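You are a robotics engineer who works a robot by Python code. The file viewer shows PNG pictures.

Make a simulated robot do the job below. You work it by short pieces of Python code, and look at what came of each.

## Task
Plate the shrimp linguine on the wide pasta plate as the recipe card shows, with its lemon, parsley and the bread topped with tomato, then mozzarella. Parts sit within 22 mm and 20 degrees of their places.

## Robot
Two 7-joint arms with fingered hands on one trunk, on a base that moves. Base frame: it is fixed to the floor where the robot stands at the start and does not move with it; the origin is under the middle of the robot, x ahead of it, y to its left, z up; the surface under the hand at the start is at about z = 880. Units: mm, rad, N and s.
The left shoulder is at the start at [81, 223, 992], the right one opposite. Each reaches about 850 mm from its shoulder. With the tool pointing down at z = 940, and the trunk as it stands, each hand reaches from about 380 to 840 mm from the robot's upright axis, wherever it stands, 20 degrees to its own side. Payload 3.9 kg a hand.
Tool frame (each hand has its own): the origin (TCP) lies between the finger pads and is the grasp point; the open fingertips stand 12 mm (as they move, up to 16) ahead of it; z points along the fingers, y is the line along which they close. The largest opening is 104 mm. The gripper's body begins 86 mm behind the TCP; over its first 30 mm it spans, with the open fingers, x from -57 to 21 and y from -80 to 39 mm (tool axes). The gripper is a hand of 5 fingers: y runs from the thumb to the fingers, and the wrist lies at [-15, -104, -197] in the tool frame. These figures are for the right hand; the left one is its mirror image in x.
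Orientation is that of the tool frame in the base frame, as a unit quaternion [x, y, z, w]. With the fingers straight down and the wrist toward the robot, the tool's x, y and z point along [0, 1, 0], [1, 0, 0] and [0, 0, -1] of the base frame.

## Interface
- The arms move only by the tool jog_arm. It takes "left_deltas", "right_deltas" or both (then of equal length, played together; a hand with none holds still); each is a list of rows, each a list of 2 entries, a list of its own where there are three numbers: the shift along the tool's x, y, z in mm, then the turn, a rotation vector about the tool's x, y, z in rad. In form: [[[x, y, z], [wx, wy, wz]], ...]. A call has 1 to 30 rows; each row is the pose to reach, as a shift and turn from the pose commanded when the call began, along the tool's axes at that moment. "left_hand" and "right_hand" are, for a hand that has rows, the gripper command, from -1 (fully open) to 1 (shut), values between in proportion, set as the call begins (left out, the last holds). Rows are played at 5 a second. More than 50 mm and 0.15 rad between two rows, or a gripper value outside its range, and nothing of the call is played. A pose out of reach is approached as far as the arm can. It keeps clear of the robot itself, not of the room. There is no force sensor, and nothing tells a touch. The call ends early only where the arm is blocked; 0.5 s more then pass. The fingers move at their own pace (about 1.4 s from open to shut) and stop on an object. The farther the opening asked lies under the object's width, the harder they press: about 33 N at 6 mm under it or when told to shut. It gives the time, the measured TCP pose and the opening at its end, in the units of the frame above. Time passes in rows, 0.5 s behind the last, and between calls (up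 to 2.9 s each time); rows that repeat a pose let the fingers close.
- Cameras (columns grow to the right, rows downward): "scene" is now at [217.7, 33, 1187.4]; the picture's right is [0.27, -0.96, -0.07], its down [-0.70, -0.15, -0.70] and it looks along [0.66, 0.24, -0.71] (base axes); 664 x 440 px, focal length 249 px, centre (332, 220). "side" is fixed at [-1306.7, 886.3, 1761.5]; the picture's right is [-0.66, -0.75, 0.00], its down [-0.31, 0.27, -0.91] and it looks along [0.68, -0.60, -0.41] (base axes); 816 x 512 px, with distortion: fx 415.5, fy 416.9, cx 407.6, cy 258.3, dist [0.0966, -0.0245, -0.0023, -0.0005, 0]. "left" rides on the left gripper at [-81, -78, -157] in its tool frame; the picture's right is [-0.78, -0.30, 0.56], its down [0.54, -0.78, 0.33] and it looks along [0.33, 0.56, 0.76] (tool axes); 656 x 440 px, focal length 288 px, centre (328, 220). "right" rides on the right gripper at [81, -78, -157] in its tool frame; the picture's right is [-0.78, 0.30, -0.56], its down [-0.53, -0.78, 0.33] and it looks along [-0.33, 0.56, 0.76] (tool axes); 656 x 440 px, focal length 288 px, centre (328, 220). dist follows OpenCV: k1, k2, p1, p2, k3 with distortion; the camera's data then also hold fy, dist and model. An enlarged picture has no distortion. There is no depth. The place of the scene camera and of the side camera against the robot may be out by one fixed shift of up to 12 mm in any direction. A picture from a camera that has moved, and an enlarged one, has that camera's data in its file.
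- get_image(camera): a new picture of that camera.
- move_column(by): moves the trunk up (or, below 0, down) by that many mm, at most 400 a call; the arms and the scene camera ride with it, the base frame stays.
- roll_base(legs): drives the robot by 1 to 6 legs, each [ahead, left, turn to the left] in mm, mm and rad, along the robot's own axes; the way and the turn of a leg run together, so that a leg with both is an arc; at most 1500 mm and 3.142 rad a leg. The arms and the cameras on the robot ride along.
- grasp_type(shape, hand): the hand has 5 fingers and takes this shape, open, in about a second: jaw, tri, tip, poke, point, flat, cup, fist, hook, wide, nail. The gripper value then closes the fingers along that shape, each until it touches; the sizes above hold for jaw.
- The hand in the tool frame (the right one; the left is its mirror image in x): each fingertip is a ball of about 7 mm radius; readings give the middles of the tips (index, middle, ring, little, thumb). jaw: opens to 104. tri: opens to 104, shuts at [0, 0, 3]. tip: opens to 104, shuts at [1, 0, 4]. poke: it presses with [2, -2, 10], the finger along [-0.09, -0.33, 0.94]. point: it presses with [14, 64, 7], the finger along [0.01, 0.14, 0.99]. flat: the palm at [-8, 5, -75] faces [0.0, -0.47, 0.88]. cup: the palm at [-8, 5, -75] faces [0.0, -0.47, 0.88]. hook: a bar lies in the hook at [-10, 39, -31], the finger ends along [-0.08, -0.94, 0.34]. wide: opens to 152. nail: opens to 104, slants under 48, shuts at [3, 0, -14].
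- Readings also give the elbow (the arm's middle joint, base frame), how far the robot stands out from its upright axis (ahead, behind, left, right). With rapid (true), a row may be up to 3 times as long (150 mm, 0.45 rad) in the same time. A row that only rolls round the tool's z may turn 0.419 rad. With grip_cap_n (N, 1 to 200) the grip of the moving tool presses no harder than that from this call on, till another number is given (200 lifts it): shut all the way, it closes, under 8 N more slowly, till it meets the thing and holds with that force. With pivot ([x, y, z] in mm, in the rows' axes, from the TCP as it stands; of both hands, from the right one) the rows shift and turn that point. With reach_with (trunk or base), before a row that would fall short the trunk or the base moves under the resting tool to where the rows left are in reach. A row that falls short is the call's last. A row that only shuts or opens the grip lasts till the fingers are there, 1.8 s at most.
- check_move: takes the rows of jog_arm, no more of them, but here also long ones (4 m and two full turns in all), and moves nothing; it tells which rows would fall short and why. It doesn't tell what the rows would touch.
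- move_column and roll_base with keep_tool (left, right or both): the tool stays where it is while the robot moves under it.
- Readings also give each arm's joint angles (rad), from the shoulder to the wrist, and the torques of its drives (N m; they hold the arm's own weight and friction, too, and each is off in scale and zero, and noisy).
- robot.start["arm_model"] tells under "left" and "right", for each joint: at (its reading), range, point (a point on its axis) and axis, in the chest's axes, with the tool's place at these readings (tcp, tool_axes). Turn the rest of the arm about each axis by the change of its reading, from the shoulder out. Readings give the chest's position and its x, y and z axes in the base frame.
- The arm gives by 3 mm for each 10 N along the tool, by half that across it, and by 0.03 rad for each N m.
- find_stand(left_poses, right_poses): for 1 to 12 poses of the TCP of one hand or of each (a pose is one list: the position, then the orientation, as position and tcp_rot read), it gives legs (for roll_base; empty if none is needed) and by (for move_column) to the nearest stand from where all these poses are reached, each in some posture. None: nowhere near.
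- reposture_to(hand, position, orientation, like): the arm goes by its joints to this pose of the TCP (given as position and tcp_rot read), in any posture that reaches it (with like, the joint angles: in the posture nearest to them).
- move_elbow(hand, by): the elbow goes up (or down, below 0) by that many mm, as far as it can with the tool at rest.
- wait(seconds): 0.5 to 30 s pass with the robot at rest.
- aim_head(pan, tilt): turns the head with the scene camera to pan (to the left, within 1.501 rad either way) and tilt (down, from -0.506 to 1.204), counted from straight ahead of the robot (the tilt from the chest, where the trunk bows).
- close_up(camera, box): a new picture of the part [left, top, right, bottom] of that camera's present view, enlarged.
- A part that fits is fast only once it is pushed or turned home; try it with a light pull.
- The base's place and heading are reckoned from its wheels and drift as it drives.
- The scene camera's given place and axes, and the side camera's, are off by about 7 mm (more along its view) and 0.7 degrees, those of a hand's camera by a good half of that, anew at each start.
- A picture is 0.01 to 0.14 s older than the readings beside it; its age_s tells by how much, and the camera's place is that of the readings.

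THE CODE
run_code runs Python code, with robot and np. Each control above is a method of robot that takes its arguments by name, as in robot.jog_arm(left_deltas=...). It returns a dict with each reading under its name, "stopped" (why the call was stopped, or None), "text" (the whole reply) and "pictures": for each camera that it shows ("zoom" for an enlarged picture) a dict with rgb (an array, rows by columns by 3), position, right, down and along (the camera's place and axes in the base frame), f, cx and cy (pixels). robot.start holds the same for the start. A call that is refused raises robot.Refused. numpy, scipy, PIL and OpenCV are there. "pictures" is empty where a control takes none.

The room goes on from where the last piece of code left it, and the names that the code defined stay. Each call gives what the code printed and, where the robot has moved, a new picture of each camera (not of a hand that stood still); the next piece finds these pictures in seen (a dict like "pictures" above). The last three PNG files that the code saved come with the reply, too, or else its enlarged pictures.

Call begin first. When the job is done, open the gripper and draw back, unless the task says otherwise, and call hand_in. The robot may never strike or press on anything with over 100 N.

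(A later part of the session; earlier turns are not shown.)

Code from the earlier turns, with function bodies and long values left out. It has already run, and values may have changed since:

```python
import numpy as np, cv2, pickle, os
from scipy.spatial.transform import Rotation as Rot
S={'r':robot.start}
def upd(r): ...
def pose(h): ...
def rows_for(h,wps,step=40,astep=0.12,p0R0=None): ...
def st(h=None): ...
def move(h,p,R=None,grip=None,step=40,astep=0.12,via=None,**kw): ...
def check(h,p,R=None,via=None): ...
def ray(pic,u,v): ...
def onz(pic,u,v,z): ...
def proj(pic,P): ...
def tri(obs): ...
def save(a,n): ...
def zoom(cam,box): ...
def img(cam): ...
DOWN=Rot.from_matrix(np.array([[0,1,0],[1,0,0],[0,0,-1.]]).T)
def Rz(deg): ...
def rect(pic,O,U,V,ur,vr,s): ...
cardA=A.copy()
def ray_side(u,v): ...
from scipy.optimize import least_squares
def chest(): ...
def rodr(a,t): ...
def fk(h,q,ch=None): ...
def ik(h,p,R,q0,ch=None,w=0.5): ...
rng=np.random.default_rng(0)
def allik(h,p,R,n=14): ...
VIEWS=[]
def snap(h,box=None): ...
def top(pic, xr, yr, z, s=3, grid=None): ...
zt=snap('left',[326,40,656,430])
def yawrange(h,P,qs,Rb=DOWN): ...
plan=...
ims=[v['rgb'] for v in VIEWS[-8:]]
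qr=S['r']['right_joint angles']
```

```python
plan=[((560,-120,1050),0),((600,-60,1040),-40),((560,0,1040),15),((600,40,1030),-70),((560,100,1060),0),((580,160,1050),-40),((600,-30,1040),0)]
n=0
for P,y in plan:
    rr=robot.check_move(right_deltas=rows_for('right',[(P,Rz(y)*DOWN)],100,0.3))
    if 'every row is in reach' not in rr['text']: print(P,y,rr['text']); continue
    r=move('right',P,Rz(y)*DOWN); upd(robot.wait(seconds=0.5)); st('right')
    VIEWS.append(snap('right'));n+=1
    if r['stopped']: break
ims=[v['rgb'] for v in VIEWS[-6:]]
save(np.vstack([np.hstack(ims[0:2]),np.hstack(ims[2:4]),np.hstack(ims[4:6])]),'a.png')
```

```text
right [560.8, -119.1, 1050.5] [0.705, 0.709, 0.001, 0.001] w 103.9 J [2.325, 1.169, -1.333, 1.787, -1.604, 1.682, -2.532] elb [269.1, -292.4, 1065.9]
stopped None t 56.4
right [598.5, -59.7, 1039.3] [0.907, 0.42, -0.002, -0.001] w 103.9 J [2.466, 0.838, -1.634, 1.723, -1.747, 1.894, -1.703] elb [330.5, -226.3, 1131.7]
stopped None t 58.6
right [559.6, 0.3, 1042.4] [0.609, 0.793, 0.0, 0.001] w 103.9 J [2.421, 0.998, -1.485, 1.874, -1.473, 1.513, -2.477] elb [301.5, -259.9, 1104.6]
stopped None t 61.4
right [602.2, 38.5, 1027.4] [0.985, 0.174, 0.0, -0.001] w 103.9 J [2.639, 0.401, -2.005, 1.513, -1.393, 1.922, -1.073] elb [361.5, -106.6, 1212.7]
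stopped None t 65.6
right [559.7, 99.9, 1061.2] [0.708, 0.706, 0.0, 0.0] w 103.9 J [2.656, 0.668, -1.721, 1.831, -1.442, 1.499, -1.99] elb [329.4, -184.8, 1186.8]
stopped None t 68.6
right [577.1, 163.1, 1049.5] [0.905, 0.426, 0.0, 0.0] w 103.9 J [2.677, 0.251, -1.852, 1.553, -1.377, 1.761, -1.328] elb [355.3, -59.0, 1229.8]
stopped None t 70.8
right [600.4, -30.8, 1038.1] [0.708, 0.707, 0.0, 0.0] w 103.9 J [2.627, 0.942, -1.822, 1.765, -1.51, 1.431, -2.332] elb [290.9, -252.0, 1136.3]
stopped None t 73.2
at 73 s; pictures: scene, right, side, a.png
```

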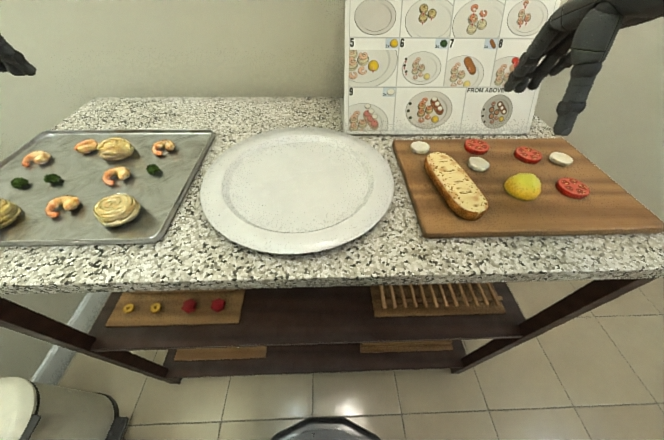

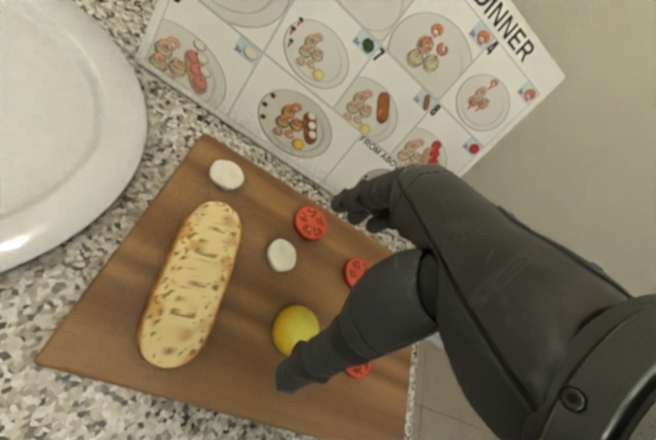

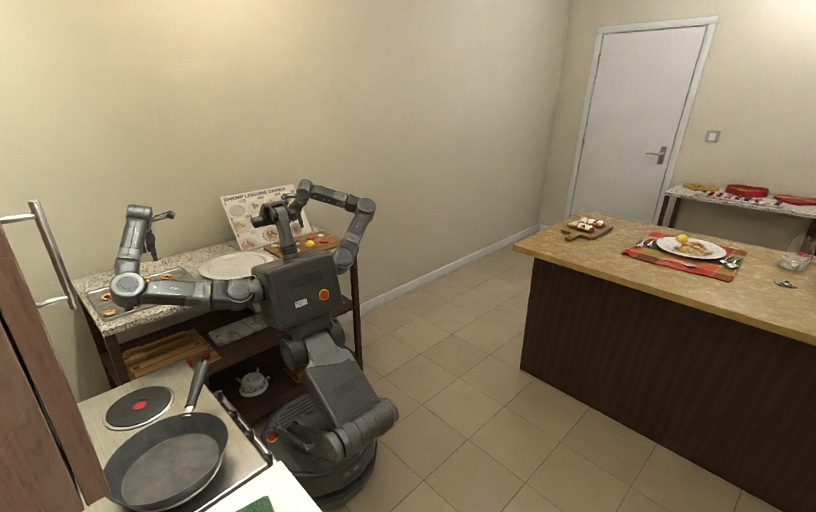

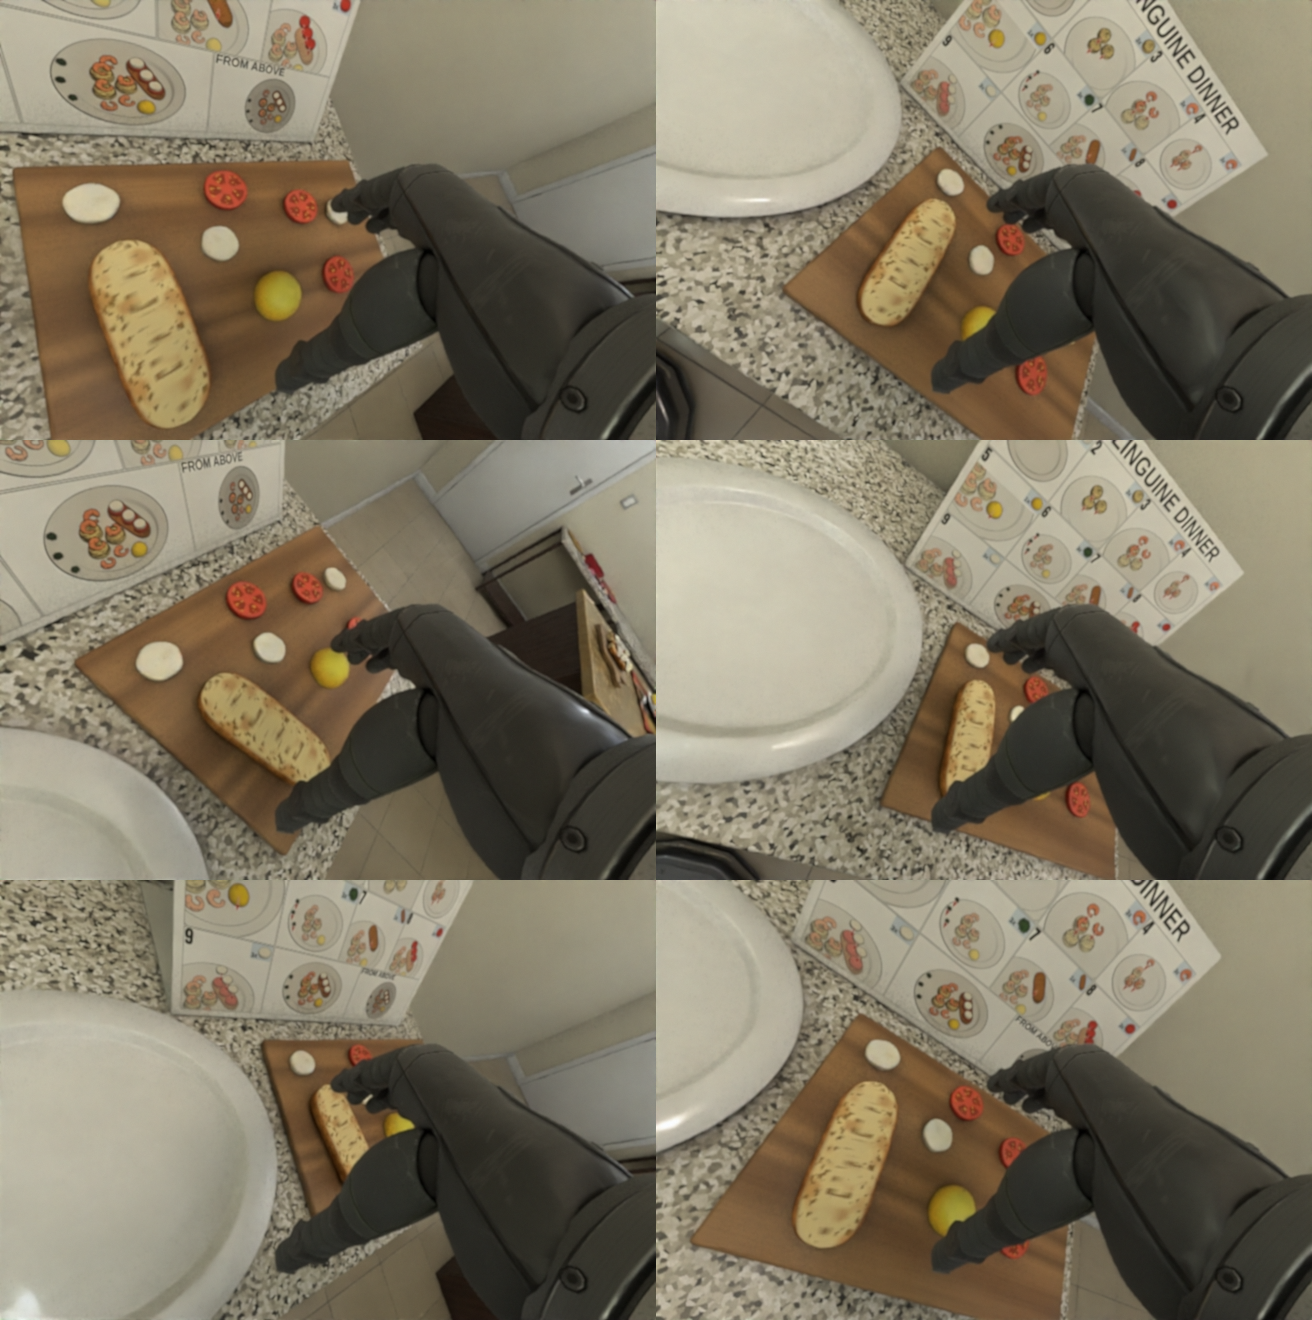

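```python
sift=cv2.SIFT_create(3000)
def handmask(cam):
    m=np.full((440,656),255,np.uint8)
    poly=np.array([[0,255],[60,255],[215,150],[330,185],[330,230],[300,260],[385,345],[385,390],[340,385],[235,330],[170,440],[0,440]])
    if cam=='right': poly=np.c_[656-poly[:,0],poly[:,1]+5]; poly[-2:,1]=440
    cv2.fillPoly(m,[poly.astype(np.int32)],0);return m
XR=(400,1000);YR=(-320,900);SS=1.3
def feats(p):
    a=top(p,XR,YR,890,SS)
    mm=dict(p);mm['rgb']=np.dstack([handmask(p['cam'])]*3) if p['cam']!='scene' else np.full(p['rgb'].shape,255,np.uint8)
    m=top(mm,XR,YR,890,SS)[...,0]
    xs=XR[1]-(np.arange(a.shape[0])+.5)/SS; ys=YR[1]-(np.arange(a.shape[1])+.5)/SS
    G=np.stack(np.broadcast_arrays(xs[:,None],ys[None,:],890),-1)-p['position']
    m=((m>250)&(G@p['along']>50)&(np.linalg.norm(G,axis=-1)<620)).astype(np.uint8)*255
    m=cv2.erode(m,np.ones((9,9)))
    k,d=sift.detectAndCompute(cv2.cvtColor(a,cv2.COLOR_RGB2GRAY),m)
    pts=np.array([q.pt for q in k])
    W=np.c_[XR[1]-(pts[:,1]+.5)/SS,YR[1]-(pts[:,0]+.5)/SS,np.full(len(pts),890)]
    return W,proj(p,W),d
F=[feats(p) for p in VIEWS]
bf=cv2.BFMatcher()
M=[]
for i in range(len(F)):
    for j in range(i+1,len(F)):
        if np.linalg.norm(VIEWS[i]['position']-VIEWS[j]['position'])<30: continue
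        ms=bf.knnMatch(F[i][2],F[j][2],k=2)
        g=[(a.queryIdx,a.trainIdx) for a,b in ms if a.distance<0.7*b.distance and np.linalg.norm(F[i][0][a.queryIdx]-F[j][0][a.trainIdx])<25]
        if len(g)<15: continue
        g=np.array(g)
        H,inl=cv2.findHomography(F[i][0][g[:,0],:2],F[j][0][g[:,1],:2],cv2.RANSAC,1.0)
        if H is None: continue
        g=g[inl[:,0]>0]
        if len(g)<15: continue
        g=g[rng.permutation(len(g))[:40]]
        M.append((i,j,F[i][1][g[:,0]],F[j][1][g[:,1]]))
print(len(M),[(i,j,len(a)) for i,j,a,b in M][:200])
```

```text
117 [(0, 2, 40), (0, 3, 40), (0, 4, 40), (0, 5, 40), (0, 6, 40), (0, 7, 40), (0, 8, 40), (0, 9, 31), (0, 11, 40), (0, 12, 19), (0, 13, 40), (1, 9, 40), (1, 12, 40), (1, 14, 40), (1, 15, 40), (1, 16, 40), (1, 17, 40), (1, 18, 40), (1, 19, 40), (1, 20, 40), (2, 3, 40), (2, 4, 40), (2, 5, 40), (2, 6, 40), (2, 7, 40), (2, 8, 40), (2, 9, 32), (2, 10, 33), (2, 11, 40), (2, 12, 40), (2, 13, 40), (2, 18, 16), (3, 5, 40), (3, 6, 40), (3, 7, 24), (3, 9, 25), (3, 13, 40), (4, 5, 40), (4, 6, 40), (4, 7, 25), (4, 9, 27), (4, 13, 40), (5, 6, 40), (5, 7, 40), (5, 8, 40), (5, 9, 34), (5, 10, 18), (5, 11, 40), (5, 12, 40), (5, 13, 40), (6, 7, 40), (6, 8, 40), (6, 9, 40), (6, 11, 40), (6, 13, 40), (7, 8, 40), (7, 9, 40), (7, 10, 40), (7, 11, 40), (7, 12, 40), (7, 13, 40), (7, 18, 26), (7, 19, 26), (8, 10, 40), (8, 11, 40), (8, 12, 40), (8, 13, 40), (8, 18, 40), (8, 19, 40), (9, 10, 40), (9, 11, 40), (9, 12, 40), (9, 13, 40), (9, 16, 40), (9, 17, 27), (9, 18, 40), (9, 19, 40), (9, 20, 40), (10, 11, 40), (10, 12, 40), (10, 13, 40), (10, 14, 15), (10, 15, 24), (10, 17, 40), (10, 18, 40), (10, 19, 40), (10, 20, 34), (11, 12, 40), (11, 13, 40), (11, 18, 21), (12, 13, 40), (12, 14, 40), (12, 15, 15), (12, 16, 40), (12, 17, 19), (12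, 18, 40), (12, 19, 30), (12, 20, 40), (13, 18, 32), (14, 15, 40), (14, 16, 40), (14, 17, 22), (14, 18, 40), (14, 20, 40), (15, 16, 34), (15, 17, 40), (15, 20, 40), (16, 17, 40), (16, 18, 40), (16, 19, 32), (16, 20, 40), (17, 18, 31), (17, 19, 26), (17, 20, 40), (18, 19, 40), (18, 20, 40), (19, 20, 38)]
at 73 s; pictures: none, as the robot has not moved
```

```python
def camRt(p): 
    R=np.array([p['right'],p['down'],p['along']]).T
    U,_,Vt=np.linalg.svd(R);return U@Vt,np.array(p['position'],float)
RT=[camRt(p) for p in VIEWS]
def corr(R,t,c): return R@Rot.from_rotvec(c[3:6]/300).as_matrix(),t+R@c[:3]
nV=len(VIEWS)
I=np.concatenate([[m[0]]*len(m[2]) for m in M]);J=np.concatenate([[m[1]]*len(m[2]) for m in M])
def nrm(uv,p): return np.c_[(uv[:,0]-p['cx'])/p['f'],(uv[:,1]-p['cy'])/p['f'],np.ones(len(uv))]
A_=np.concatenate([nrm(m[2],VIEWS[m[0]]) for m in M]);B_=np.concatenate([nrm(m[3],VIEWS[m[1]]) for m in M])
def cams(x):
    Rs=[];ts=[]
    for k,(R,t) in enumerate(RT):
        c=x[0:6] if VIEWS[k]['cam']=='left' else x[6:12]
        R,t=corr(R,t,c+x[12+6*k:18+6*k]);Rs.append(R);ts.append(t)
    return np.array(Rs),np.array(ts)
def pts3(x):
    Rs,ts=cams(x)
    a=np.einsum('nij,nj->ni',Rs[I],A_);b=np.einsum('nij,nj->ni',Rs[J],B_)
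    a/=np.linalg.norm(a,axis=1)[:,None];b/=np.linalg.norm(b,axis=1)[:,None]
    n=np.cross(a,b);d=ts[J]-ts[I];nn=(n*n).sum(1)
    s=(np.cross(d,b)*n).sum(1)/nn;t=(np.cross(d,a)*n).sum(1)/nn
    return (ts[I]+a*s[:,None]+ts[J]+b*t[:,None])/2,(d*n).sum(1)/np.sqrt(nn),a,b,ts
x0=np.zeros(12+6*nV+1);x0[-1]=885
W0=pts3(x0)[0]
# counter points: outside tray, board, plate, card
ontab=~((W0[:,0]>455)&(W0[:,0]<790)&(W0[:,1]>470)&(W0[:,1]<850))&~((W0[:,0]>480)&(W0[:,1]<110))&~((W0[:,0]>775)&(W0[:,1]<225))&(np.hypot(W0[:,0]-630,W0[:,1]-280)>170)&(W0[:,0]>465)&(W0[:,1]<860)&(W0[:,1]>-270)
print(ontab.sum(),len(ontab),np.percentile(W0[ontab,2],[10,50,90]))
def res(x):
    W,e,a,b,ts=pts3(x)
    pa_=ts[I]+a*((x[-1]-ts[I][:,2])/a[:,2])[:,None];pb_=ts[J]+b*((x[-1]-ts[J][:,2])/b[:,2])[:,None]
    return np.r_[e[~ontab]/0.6,(pa_-pb_)[ontab,:2].ravel()/0.7,x[:12]/4,x[12:-1]/0.5]
s=least_squares(res,x0,loss='soft_l1')
X=s.x;print('left',X[:6],'right',X[6:12],'ztab',X[-1],'perview rms',X[12:-1].reshape(-1,6).std(0))
print(np.median(np.abs(res(x0))),np.median(np.abs(s.fun)))
W=pts3(X)[0]
for nme,m in dict(tab=ontab,tray=(W[:,0]>490)&(W[:,0]<740)&(W[:,1]>500)&(W[:,1]<820),board=(W[:,0]>510)&(W[:,0]<740)&(W[:,1]<80)&(W[:,1]>-260)).items(): print(nme,m.sum(),np.percentile(W[m,2],[5,25,50,75,95]) if m.sum() else '')
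```

```text
2879 4296 [868.72 877.84 890.93]
left [ 0.19  2.92 -6.39  1.    1.64 -1.  ] right [ 0.39 -1.32  4.85 -0.44  0.79  0.35] ztab 880.0538220696537 perview rms [0.4  0.46 0.43 0.26 0.3  0.32]
3.6179783069548996 0.3239169877312114
tab 2879 [878.45 879.61 880.05 880.49 881.71]
tray 2 [884.67 885.7  886.99 888.27 889.3 ]
board 133 [915.91 916.67 917.05 917.42 917.8 ]
at 73 s; pictures: none, as the robot has not moved
```

```python
CAL={'left':X[:6].copy(),'right':X[6:12].copy(),'scene':np.zeros(6)}
def fix(p,cam=None,extra=0):
    cam=cam or p['cam'];q=dict(p);R,t=camRt(p)
    if 'Rfull' in p:
        Rf=p['Rfull'];c=CAL[cam]+extra;D=Rf@Rot.from_rotvec(c[3:6]/300).as_matrix()@Rf.T;R=D@R;t=t+Rf@c[:3]
    else: R,t=corr(R,t,CAL[cam]+extra)
    q['right'],q['down'],q['along']=R.T;q['position']=t;q['cam']=cam;q['fixed']=True;return q
V=[fix(p,extra=X[12+6*k:18+6*k]) for k,p in enumerate(VIEWS)]
print({k:v for k,v in zt.items() if k!='rgb'});print({k:v for k,v in VIEWS[0].items() if k!='rgb'})
save(np.hstack([top(V[9],(440,820),(90,470),903,1.8,50),top(V[10],(440,820),(90,470),903,1.8,50)]),'a.png')
```

```text
{'position': array([ 502.5,  704.1, 1239.4]), 'right': array([-0.29, -0.78, -0.55]), 'down': array([-0.78,  0.53, -0.33]), 'along': array([ 0.55,  0.33, -0.76]), 'f': 324.5, 'cx': 285.9, 'cy': 203.1, 'age_s': 0.023, 'cam': 'left', 'tcp': (array([ 580.5,  786.5, 1082.8]), Rotation.from_matrix(array([[-0.,  1., -0.],
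                            [ 1.,  0., -0.],
                            [-0., -0., -1.]])))}
{'position': array([ 502.5,  704.1, 1239.4]), 'right': array([-0.29, -0.78, -0.55]), 'down': array([-0.78,  0.53, -0.33]), 'along': array([ 0.55,  0.33, -0.76]), 'f': 287.6, 'cx': 328.0, 'cy': 220.0, 'age_s': 0.023, 'cam': 'left', 'tcp': (array([ 580.5,  786.5, 1082.8]), Rotation.from_matrix(array([[-0.,  1., -0.],
                            [ 1.,  0., -0.],
                            [-0., -0., -1.]])))}
at 73 s; pictures: a.png
```

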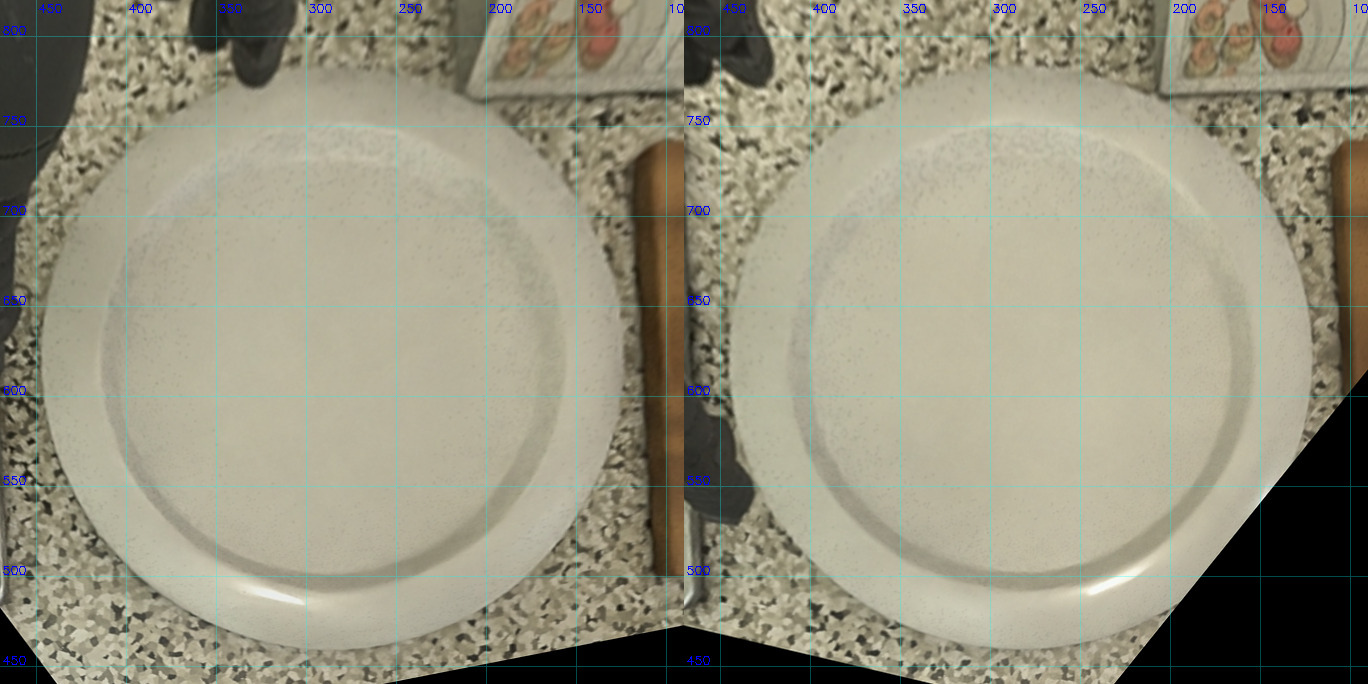

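```python
from scipy.ndimage import map_coordinates
from scipy.optimize import minimize
def samp(p,P,g=None):
    m=proj(p,P); g=p['rgb'].astype(float).mean(2) if g is None else g
    ok=(m[...,0]>3)&(m[...,0]<g.shape[1]-3)&(m[...,1]>3)&(m[...,1]<g.shape[0]-3)
    hm=map_coordinates(handmask(p['cam']),[m[...,1],m[...,0]],order=0)>0
    return map_coordinates(g,[m[...,1]-.5,m[...,0]-.5],order=1),ok&hm
def circ(c,r,z,th): return np.stack([c[0]+r*np.cos(th),c[1]+r*np.sin(th),z+0*th*r],-1)
def edgepts(p,rr,z,mode):
    out=[];g=p['rgb'].astype(float).mean(2)
    for t0 in np.radians(np.arange(0,360,10)):
        th=(t0+np.radians(np.linspace(-5,5,30)))[None,:];r=np.arange(rr[0],rr[1],0.5)[:,None]
        v,ok=samp(p,circ((621,283),r,z,th),g)
        if not ok.all(): continue
        if mode=='var':
            sd_=v.std(1);k=np.argmax(sd_>max(6,0.45*np.median(sd_[-10:])))
            if k<3: continue
            out.append(proj(p,circ((621,283),r[k,0],z,np.array(t0))))
        else:
            d=np.gradient(cv2.GaussianBlur(v.mean(1)[:,None],(1,0),1.5)[:,0]) if False else np.gradient(np.convolve(v.mean(1),np.ones(3)/3,'same'))
            d[:3]=0;d[-3:]=0
            k=np.argmin(d) if mode=='in' else np.argmax(d)
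            if abs(d[k])>1.2: out.append(proj(p,circ((621,283),r[k,0],z,np.array(t0))))
    return out
for mode,rr,z in(('var',(150,172),898),('in',(110,135),888),('out',(115,140),893)):
    E=[(V[k],uv) for k in (2,7,8,9,10,11,12,13,16,17,18,19,20) for uv in edgepts(V[k],rr,z,mode)]
    f=lambda x:[np.linalg.norm(onz(p,*uv,x[3])[:2]-x[:2])-x[2] for p,uv in E]
    s=least_squares(f,[621,283,np.mean(rr),z],loss='cauchy');print(mode,len(E),s.x,np.median(np.abs(s.fun)))
save(np.hstack([top(V[13],(440,790),(460,860),884,1.8,50),top(V[6],(440,790),(460,860),884,1.8,50)]),'a.png')
```

```text
var 212 [623.75 282.95 165.4  896.3 ] 0.35353642366784754
in 156 [624.42 283.14 122.44 887.92] 0.2881507346684842
out 195 [622.99 283.16 131.16 897.6 ] 0.3210181304141031
at 73 s; pictures: a.png
```

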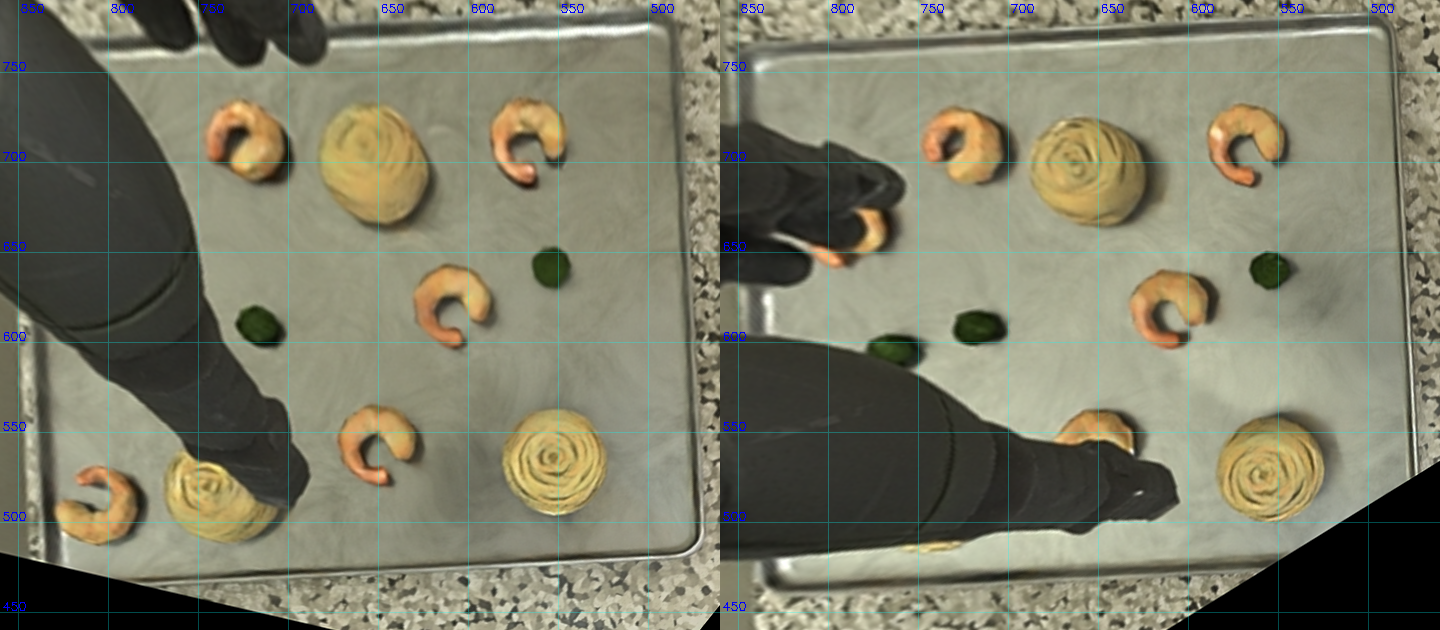

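```python
PC=np.array([623.8,283.0])
# scene calibration against left views
FV=[feats(V[k]) for k in (8,9,10,12,13,18,20)];VV=[V[k] for k in (8,9,10,12,13,18,20)]
sp=[snap('scene',b) for b in([0,100,330,320],[170,90,500,310],[334,100,664,320])]
obs=[]
for p in sp:
    Wf,uv,d=feats(p)
    for f,v in zip(FV,VV):
        ms=bf.knnMatch(d,f[2],k=2)
        for a,b in ms:
            if a.distance<0.7*b.distance and np.linalg.norm(Wf[a.queryIdx]-f[0][a.trainIdx])<30:
                Wp=onz(v,*f[1][a.trainIdx],880)
                if ((455<Wp[0]<790 and 470<Wp[1]<850) or (Wp[0]>480 and Wp[1]<110) or (Wp[0]>775 and Wp[1]<225) or np.linalg.norm(Wp[:2]-PC)<170 or Wp[0]<465): continue
                obs.append((p,uv[a.queryIdx],Wp))
print(len(obs))
def f(c):
    CAL['scene']=c;fx={id(p):fix(p) for p in sp}
    return np.r_[np.concatenate([proj(fx[id(p)],Wp)-uv for p,uv,Wp in obs]),c/7]
s=least_squares(f,np.zeros(6),loss='soft_l1');CAL['scene']=s.x;print(s.x,np.median(np.abs(s.fun)))
# card
Mx=cv2.getRotationMatrix2D((479,574),-1.8,1);cA=cv2.warpAffine(cardA,Mx,(990,990))
sx,sy=305/165,298/165
gx,gy=np.meshgrid((np.arange(1020)+.5)/3-170,(np.arange(1020)+.5)/3-170)
cT=cv2.remap(cA,(479+gx*sx).astype(np.float32),(574+gy*sy).astype(np.float32),cv2.INTER_CUBIC)
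cT0=cT.copy();o=cT.copy()
for k in range(-160,161,20):
    u=int((k+170)*3);cv2.line(o,(u,0),(u,1020),(0,255,255),1);cv2.line(o,(0,u),(1020,u),(0,255,255),1)
cT=cv2.addWeighted(cT,.75,o,.25,0)
for k in range(-160,161,20):
    u=int((k+170)*3);cv2.putText(cT,str(-k),(u-10,12),0,.4,(0,0,255),1);cv2.putText(cT,str(-k),(0,u+4),0,.4,(0,0,255),1)
cv2.circle(cT,(510,510),495,(255,0,0),1)
save(cT,'a.png')
save(top(fix(snap('scene')),(400,1000),(-320,900),880,1,50),'b.png')
```

```text
1047
[ 4.75  6.54 -2.21  0.91 -0.08 -5.6 ] 0.17947063053749446
at 73 s; pictures: a.png, b.png
```

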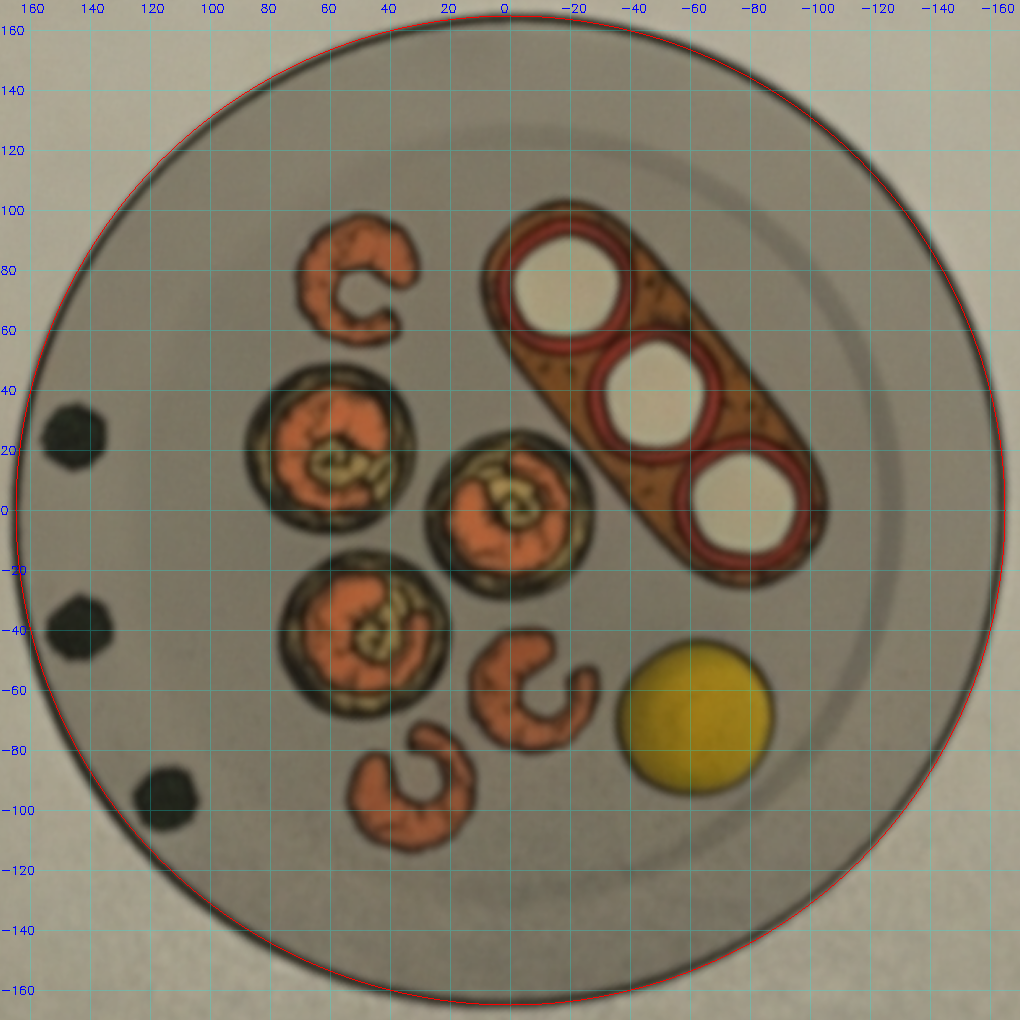

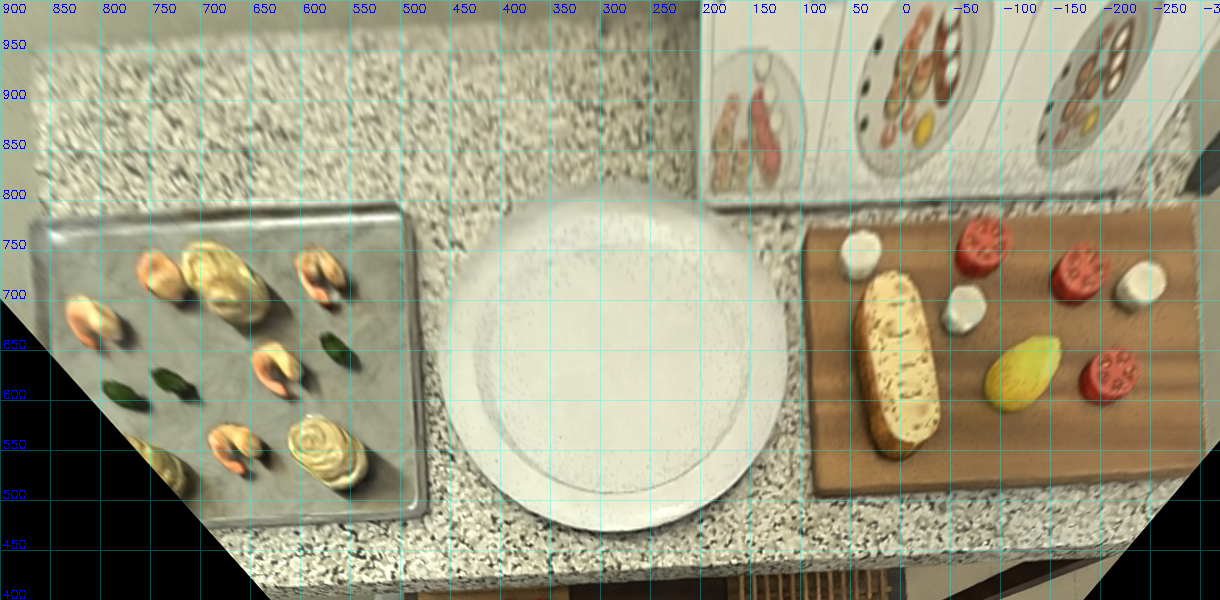

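```python
TH=2.3
def plate(X,Y): return PC+Rz(TH).apply([X,Y,0])[:2]
TG=dict(N1=plate(20.3,59.7),N2=plate(-1.7,0),N3=plate(-41.3,48.7),T1=plate(76.7,50.7),T2=plate(-60,-8),T3=plate(-92.3,33),LEM=plate(-69,-61.7),
 P1=plate(24.3,145.3),P2=plate(-39.3,143.7),P3=plate(-96,114.7),BR=plate(38.7,-48),S1=plate(74.7,-18.7),S2=plate(38.7,-48),S3=plate(2.3,-77.7))
for k,v in TG.items():print(k,v)
ZERO=[[0,0,0],[0,0,0]]
def grip(h,g,n=1,**kw):
    r=upd(robot.jog_arm(**{h+'_deltas':[ZERO]*n,h+'_hand':g},**kw))
    if r['stopped']:print('STOPPED',r['stopped'])
    return r
FT={};ims=[]
for sh in('tri','tip','nail'):
    upd(robot.grasp_type(shape=sh,hand='left'));FT[sh]=[]
    for g in(-1,-0.6,-0.3,0,0.2,0.4,0.6,0.8,1):
        r=grip('left',g,2);FT[sh].append((g,r['left_grip_width'],r['left_fingertips']));print(sh,g,r['left_grip_width'],r['left_fingertips'])
        if g==0.2: ims.append(np.hstack([img('left')['rgb'][:,:440],zoom('scene',[0,0,120,80])['rgb']]))
save(np.vstack(ims),'a.png')
```

```text
N1 [641.69 343.47]
N2 [622.1  282.93]
N3 [580.58 330.  ]
T1 [698.4  336.74]
T2 [564.17 272.6 ]
T3 [530.25 312.27]
LEM [557.33 218.58]
P1 [642.25 429.16]
P2 [578.76 425.01]
P3 [523.27 393.75]
BR [664.4  236.59]
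S1 [699.19 267.31]
S2 [664.4  236.59]
S3 [629.22 205.45]
tri -1 102.0 [[-7.9, 57.9, 2.4], [9.0, 59.8, 3.9], [24.7, -6.4, -55.4], [35.5, -8.8, -61.4], [-0.4, -59.8, 1.9]]
tri -0.6 83.1 [[-9.2, 47.9, 3.9], [8.6, 48.7, 3.5], [24.7, -6.4, -55.4], [36.4, -9.0, -62.3], [0.3, -49.0, 2.6]]
tri -0.3 69.0 [[-8.7, 41.3, 4.2], [8.5, 41.1, 4.2], [24.7, -6.4, -55.4], [36.9, -8.1, -61.8], [0.7, -41.4, 2.8]]
tri 0 50.2 [[-8.0, 32.9, 4.3], [8.9, 32.0, 3.5], [24.7, -6.4, -55.4], [36.0, -8.2, -62.5], [-0.3, -32.4, 3.2]]
tri 0.2 41.2 [[-9.2, 26.9, 4.6], [8.9, 28.0, 4.4], [24.7, -6.4, -55.4], [35.9, -8.6, -63.1], [-0.3, -28.5, 2.9]]
tri 0.4 29.4 [[-9.1, 22.1, 3.8], [8.8, 21.9, 4.0], [25.1, -6.6, -55.7], [35.6, -7.9, -61.6], [0.6, -23.1, 3.7]]
tri 0.6 18.9 [[-8.7, 17.0, 3.5], [9.5, 17.3, 4.0], [25.1, -6.6, -55.7], [35.6, -7.9, -61.6], [-0.8, -17.1, 2.9]]
tri 0.8 11.2 [[-8.8, 12.2, 4.2], [8.8, 11.5, 4.6], [25.1, -7.4, -55.1], [37.4, -8.4, -60.8], [0.1, -12.9, 1.8]]
tri 1 0.1 [[-9.4, 2.3, 3.7], [9.3, 0.2, 2.2], [25.1, -6.6, -58.6], [35.7, -7.8, -64.7], [0.1, 0.6, -0.8]]
tip -1 104.1 [[-1.1, 59.0, 2.2], [8.9, -4.2, -46.9], [25.5, -7.0, -55.6], [36.8, -7.6, -62.0], [0.2, -60.1, 2.2]]
tip -0.6 85.4 [[-0.1, 49.8, 4.6], [8.9, -4.2, -46.9], [25.5, -7.0, -55.6], [36.3, -7.7, -61.6], [0.2, -48.6, 2.8]]
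tip -0.3 68.5 [[0.3, 40.0, 3.6], [8.9, -4.2, -46.9], [25.5, -7.0, -55.6], [37.1, -8.5, -60.5], [0.3, -42.2, 3.4]]
tip 0 50.9 [[0.3, 32.6, 4.1], [8.9, -4.2, -46.9], [25.5, -7.0, -55.6], [36.4, -7.4, -62.3], [-0.4, -34.2, 2.8]]
tip 0.2 39.0 [[0.0, 28.2, 4.6], [8.9, -4.2, -46.9], [25.5, -7.0, -55.6], [36.4, -7.4, -62.3], [0.6, -29.0, 3.7]]
tip 0.4 30.7 [[-0.3, 22.4, 4.1], [8.9, -4.2, -46.9], [25.5, -7.0, -55.6], [36.6, -7.3, -62.3], [0.0, -23.8, 3.6]]
tip 0.6 20.7 [[-1.0, 17.5, 4.5], [8.7, -3.3, -47.0], [24.5, -6.9, -56.9], [35.5, -8.8, -62.2], [0.2, -18.1, 3.3]]
tip 0.8 11.6 [[-0.4, 12.1, 4.4], [8.9, -3.7, -46.8], [24.5, -6.9, -56.9], [35.5, -8.8, -62.2], [0.0, -12.5, 3.7]]
tip 1 0.1 [[-1.7, 4.3, 3.0], [8.6, -4.5, -50.7], [25.0, -6.8, -57.7], [35.6, -8.8, -63.8], [2.1, -2.0, 1.9]]
nail -1 97.7 [[0.1, 58.1, 2.1], [8.7, -3.3, -48.2], [24.0, -6.7, -56.2], [35.1, -8.2, -60.7], [0.0, -59.9, 1.9]]
nail -0.6 83.6 [[0.1, 47.9, 4.0], [9.1, -4.6, -47.3], [25.5, -7.0, -55.1], [37.7, -8.4, -61.7], [-0.6, -47.2, 3.3]]
nail -0.3 69.6 [[-0.7, 29.4, 1.3], [8.8, -4.2, -50.3], [24.6, -7.5, -59.3], [35.8, -8.2, -66.1], [-1.3, -29.1, 2.4]]
nail 0 52.0 [[-1.6, 27.2, -10.9], [8.7, -3.7, -47.8], [24.8, -6.6, -56.0], [36.5, -8.2, -63.2], [-1.0, -27.4, -11.5]]
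nail 0.2 41.6 [[-1.2, 28.0, -14.2], [9.7, -3.8, -46.9], [25.1, -6.5, -55.1], [36.6, -7.8, -61.4], [-0.7, -27.4, -15.0]]
nail 0.4 30.6 [[-2.0, 23.0, -14.3], [9.7, -3.8, -46.9], [25.1, -6.5, -55.1], [37.3, -8.0, -62.2], [-1.5, -23.1, -13.7]]
nail 0.6 20.9 [[-2.9, 16.7, -14.6], [9.7, -3.8, -46.9], [25.1, -6.5, -55.1], [36.0, -7.2, -61.9], [-2.8, -17.3, -14.7]]
nail 0.8 10.6 [[-2.3, 11.0, -14.1], [9.7, -3.8, -46.9], [25.1, -6.5, -55.1], [36.4, -8.7, -62.4], [-1.6, -13.1, -14.7]]
nail 1 0.0 [[-5.4, 2.4, -14.5], [9.1, -3.8, -49.9], [25.1, -6.6, -57.7], [35.8, -8.0, -65.0], [-2.0, -6.0, -15.0]]
at 108 s; pictures: scene, left, side, a.png
```

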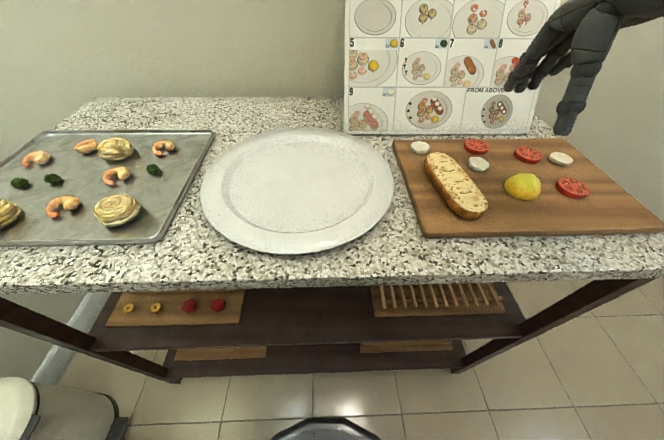

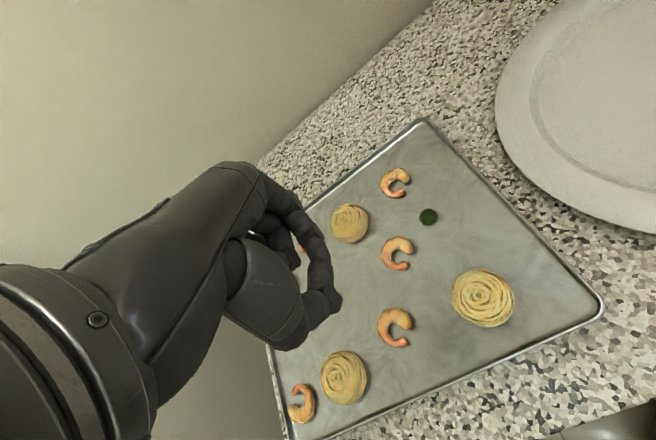

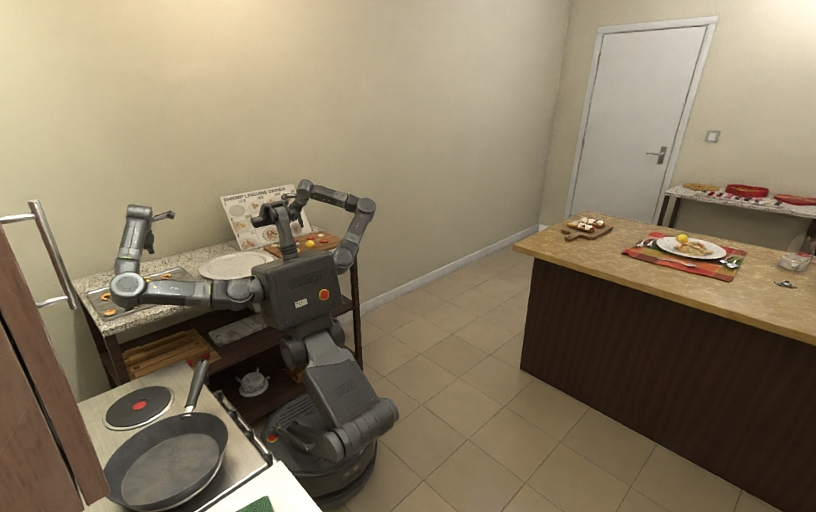

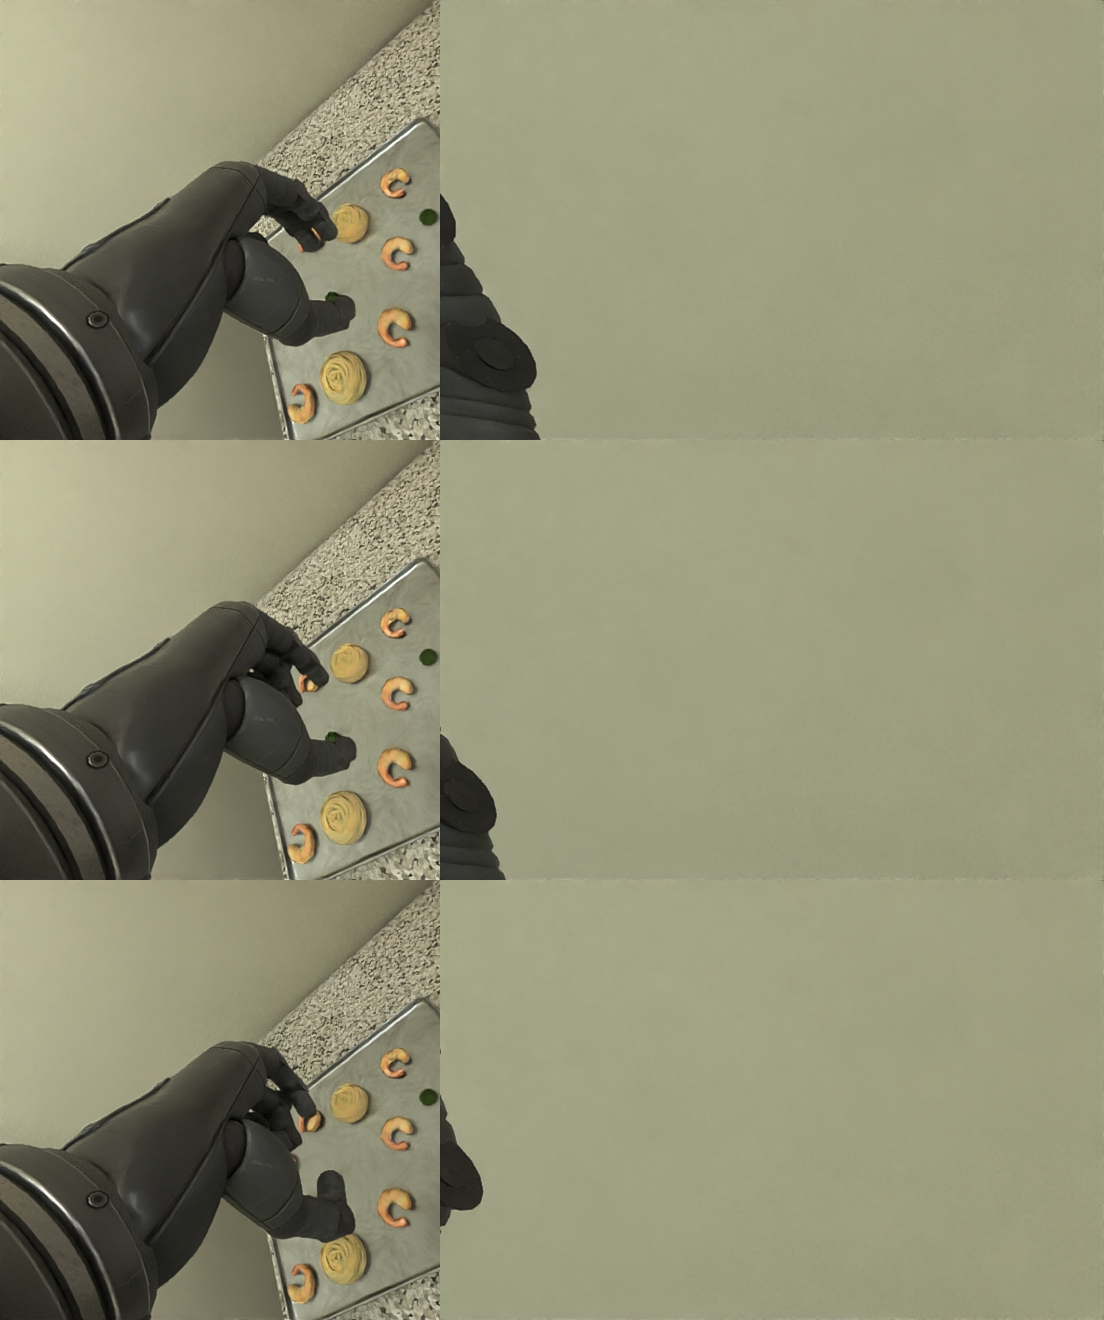

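```python
grip('left',-0.5,2);upd(robot.grasp_type(shape='tri',hand='left'))
def goto(h,P,R,tol=0.9,n=2,**kw):
    r=move(h,P,R,**kw);kw.pop('via',None);kw.pop('grip',None)
    for i in range(n):
        p,RR=pose(h)
        if r['stopped'] or (np.linalg.norm(p-P)<tol and (RR.inv()*R).magnitude()<0.008): break
        r=move(h,P,R,**kw)
    return r
def look(cam,P,half=60):
    p=fix(snap(cam));u,v=proj(p,P);d=(np.array(P)-p['position'])@p['along']
    H,Wd=p['rgb'].shape[:2]
    hh=max(half*p['f']/d,H/12);hw=hh*Wd/H
    hh=min(hh,H/2);hw=min(hw,Wd/2)
    u=np.clip(u,hw,Wd-hw);v=np.clip(v,hh,H-hh)
    return fix(snap(cam,[u-hw,v-hh,u+hw,v+hh]))
TV=[]
for P,y in [((600,660,1000),0),((560,600,1000),30),((620,700,1000),-35)]:
    move('left',P,Rz(y)*DOWN);upd(robot.wait(seconds=0.5));st('left')
    TV.append([look('left',(536,552,890),70),look('left',(620,600,890),80),look('left',(692,650,890),80)])
TS=[look('scene',(536,552,890),60),look('scene',(620,600,890),80),look('scene',(692,650,890),80)]
save(np.vstack([np.hstack([TV[0][0]['rgb'],TV[1][0]['rgb']]),np.hstack([TV[2][0]['rgb'],TS[0]['rgb'][:,:656]])]),'a.png')
```

```text
left [600.2, 657.8, 1002.3] [0.709, 0.706, 0.001, -0.002] w 98.6 J [2.386, 1.262, -1.62, 1.611, 1.543, -1.449, 0.342] elb [237.2, 755.6, 1055.4]
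stopped None t 112.9
left [559.8, 603.5, 997.8] [0.5, 0.866, 0.001, 0.002] w 98.6 J [2.522, 1.192, -1.71, 1.92, 1.365, -1.724, 1.141] elb [250.5, 747.6, 1076.0]
stopped None t 115.5
left [617.0, 700.5, 998.7] [0.887, 0.461, -0.002, 0.004] w 98.6 J [2.255, 1.171, -1.524, 1.141, 1.916, -1.51, -0.564] elb [270.9, 742.9, 1058.4]
stopped None t 118.7
at 119 s; pictures: scene, left, side, a.png
```

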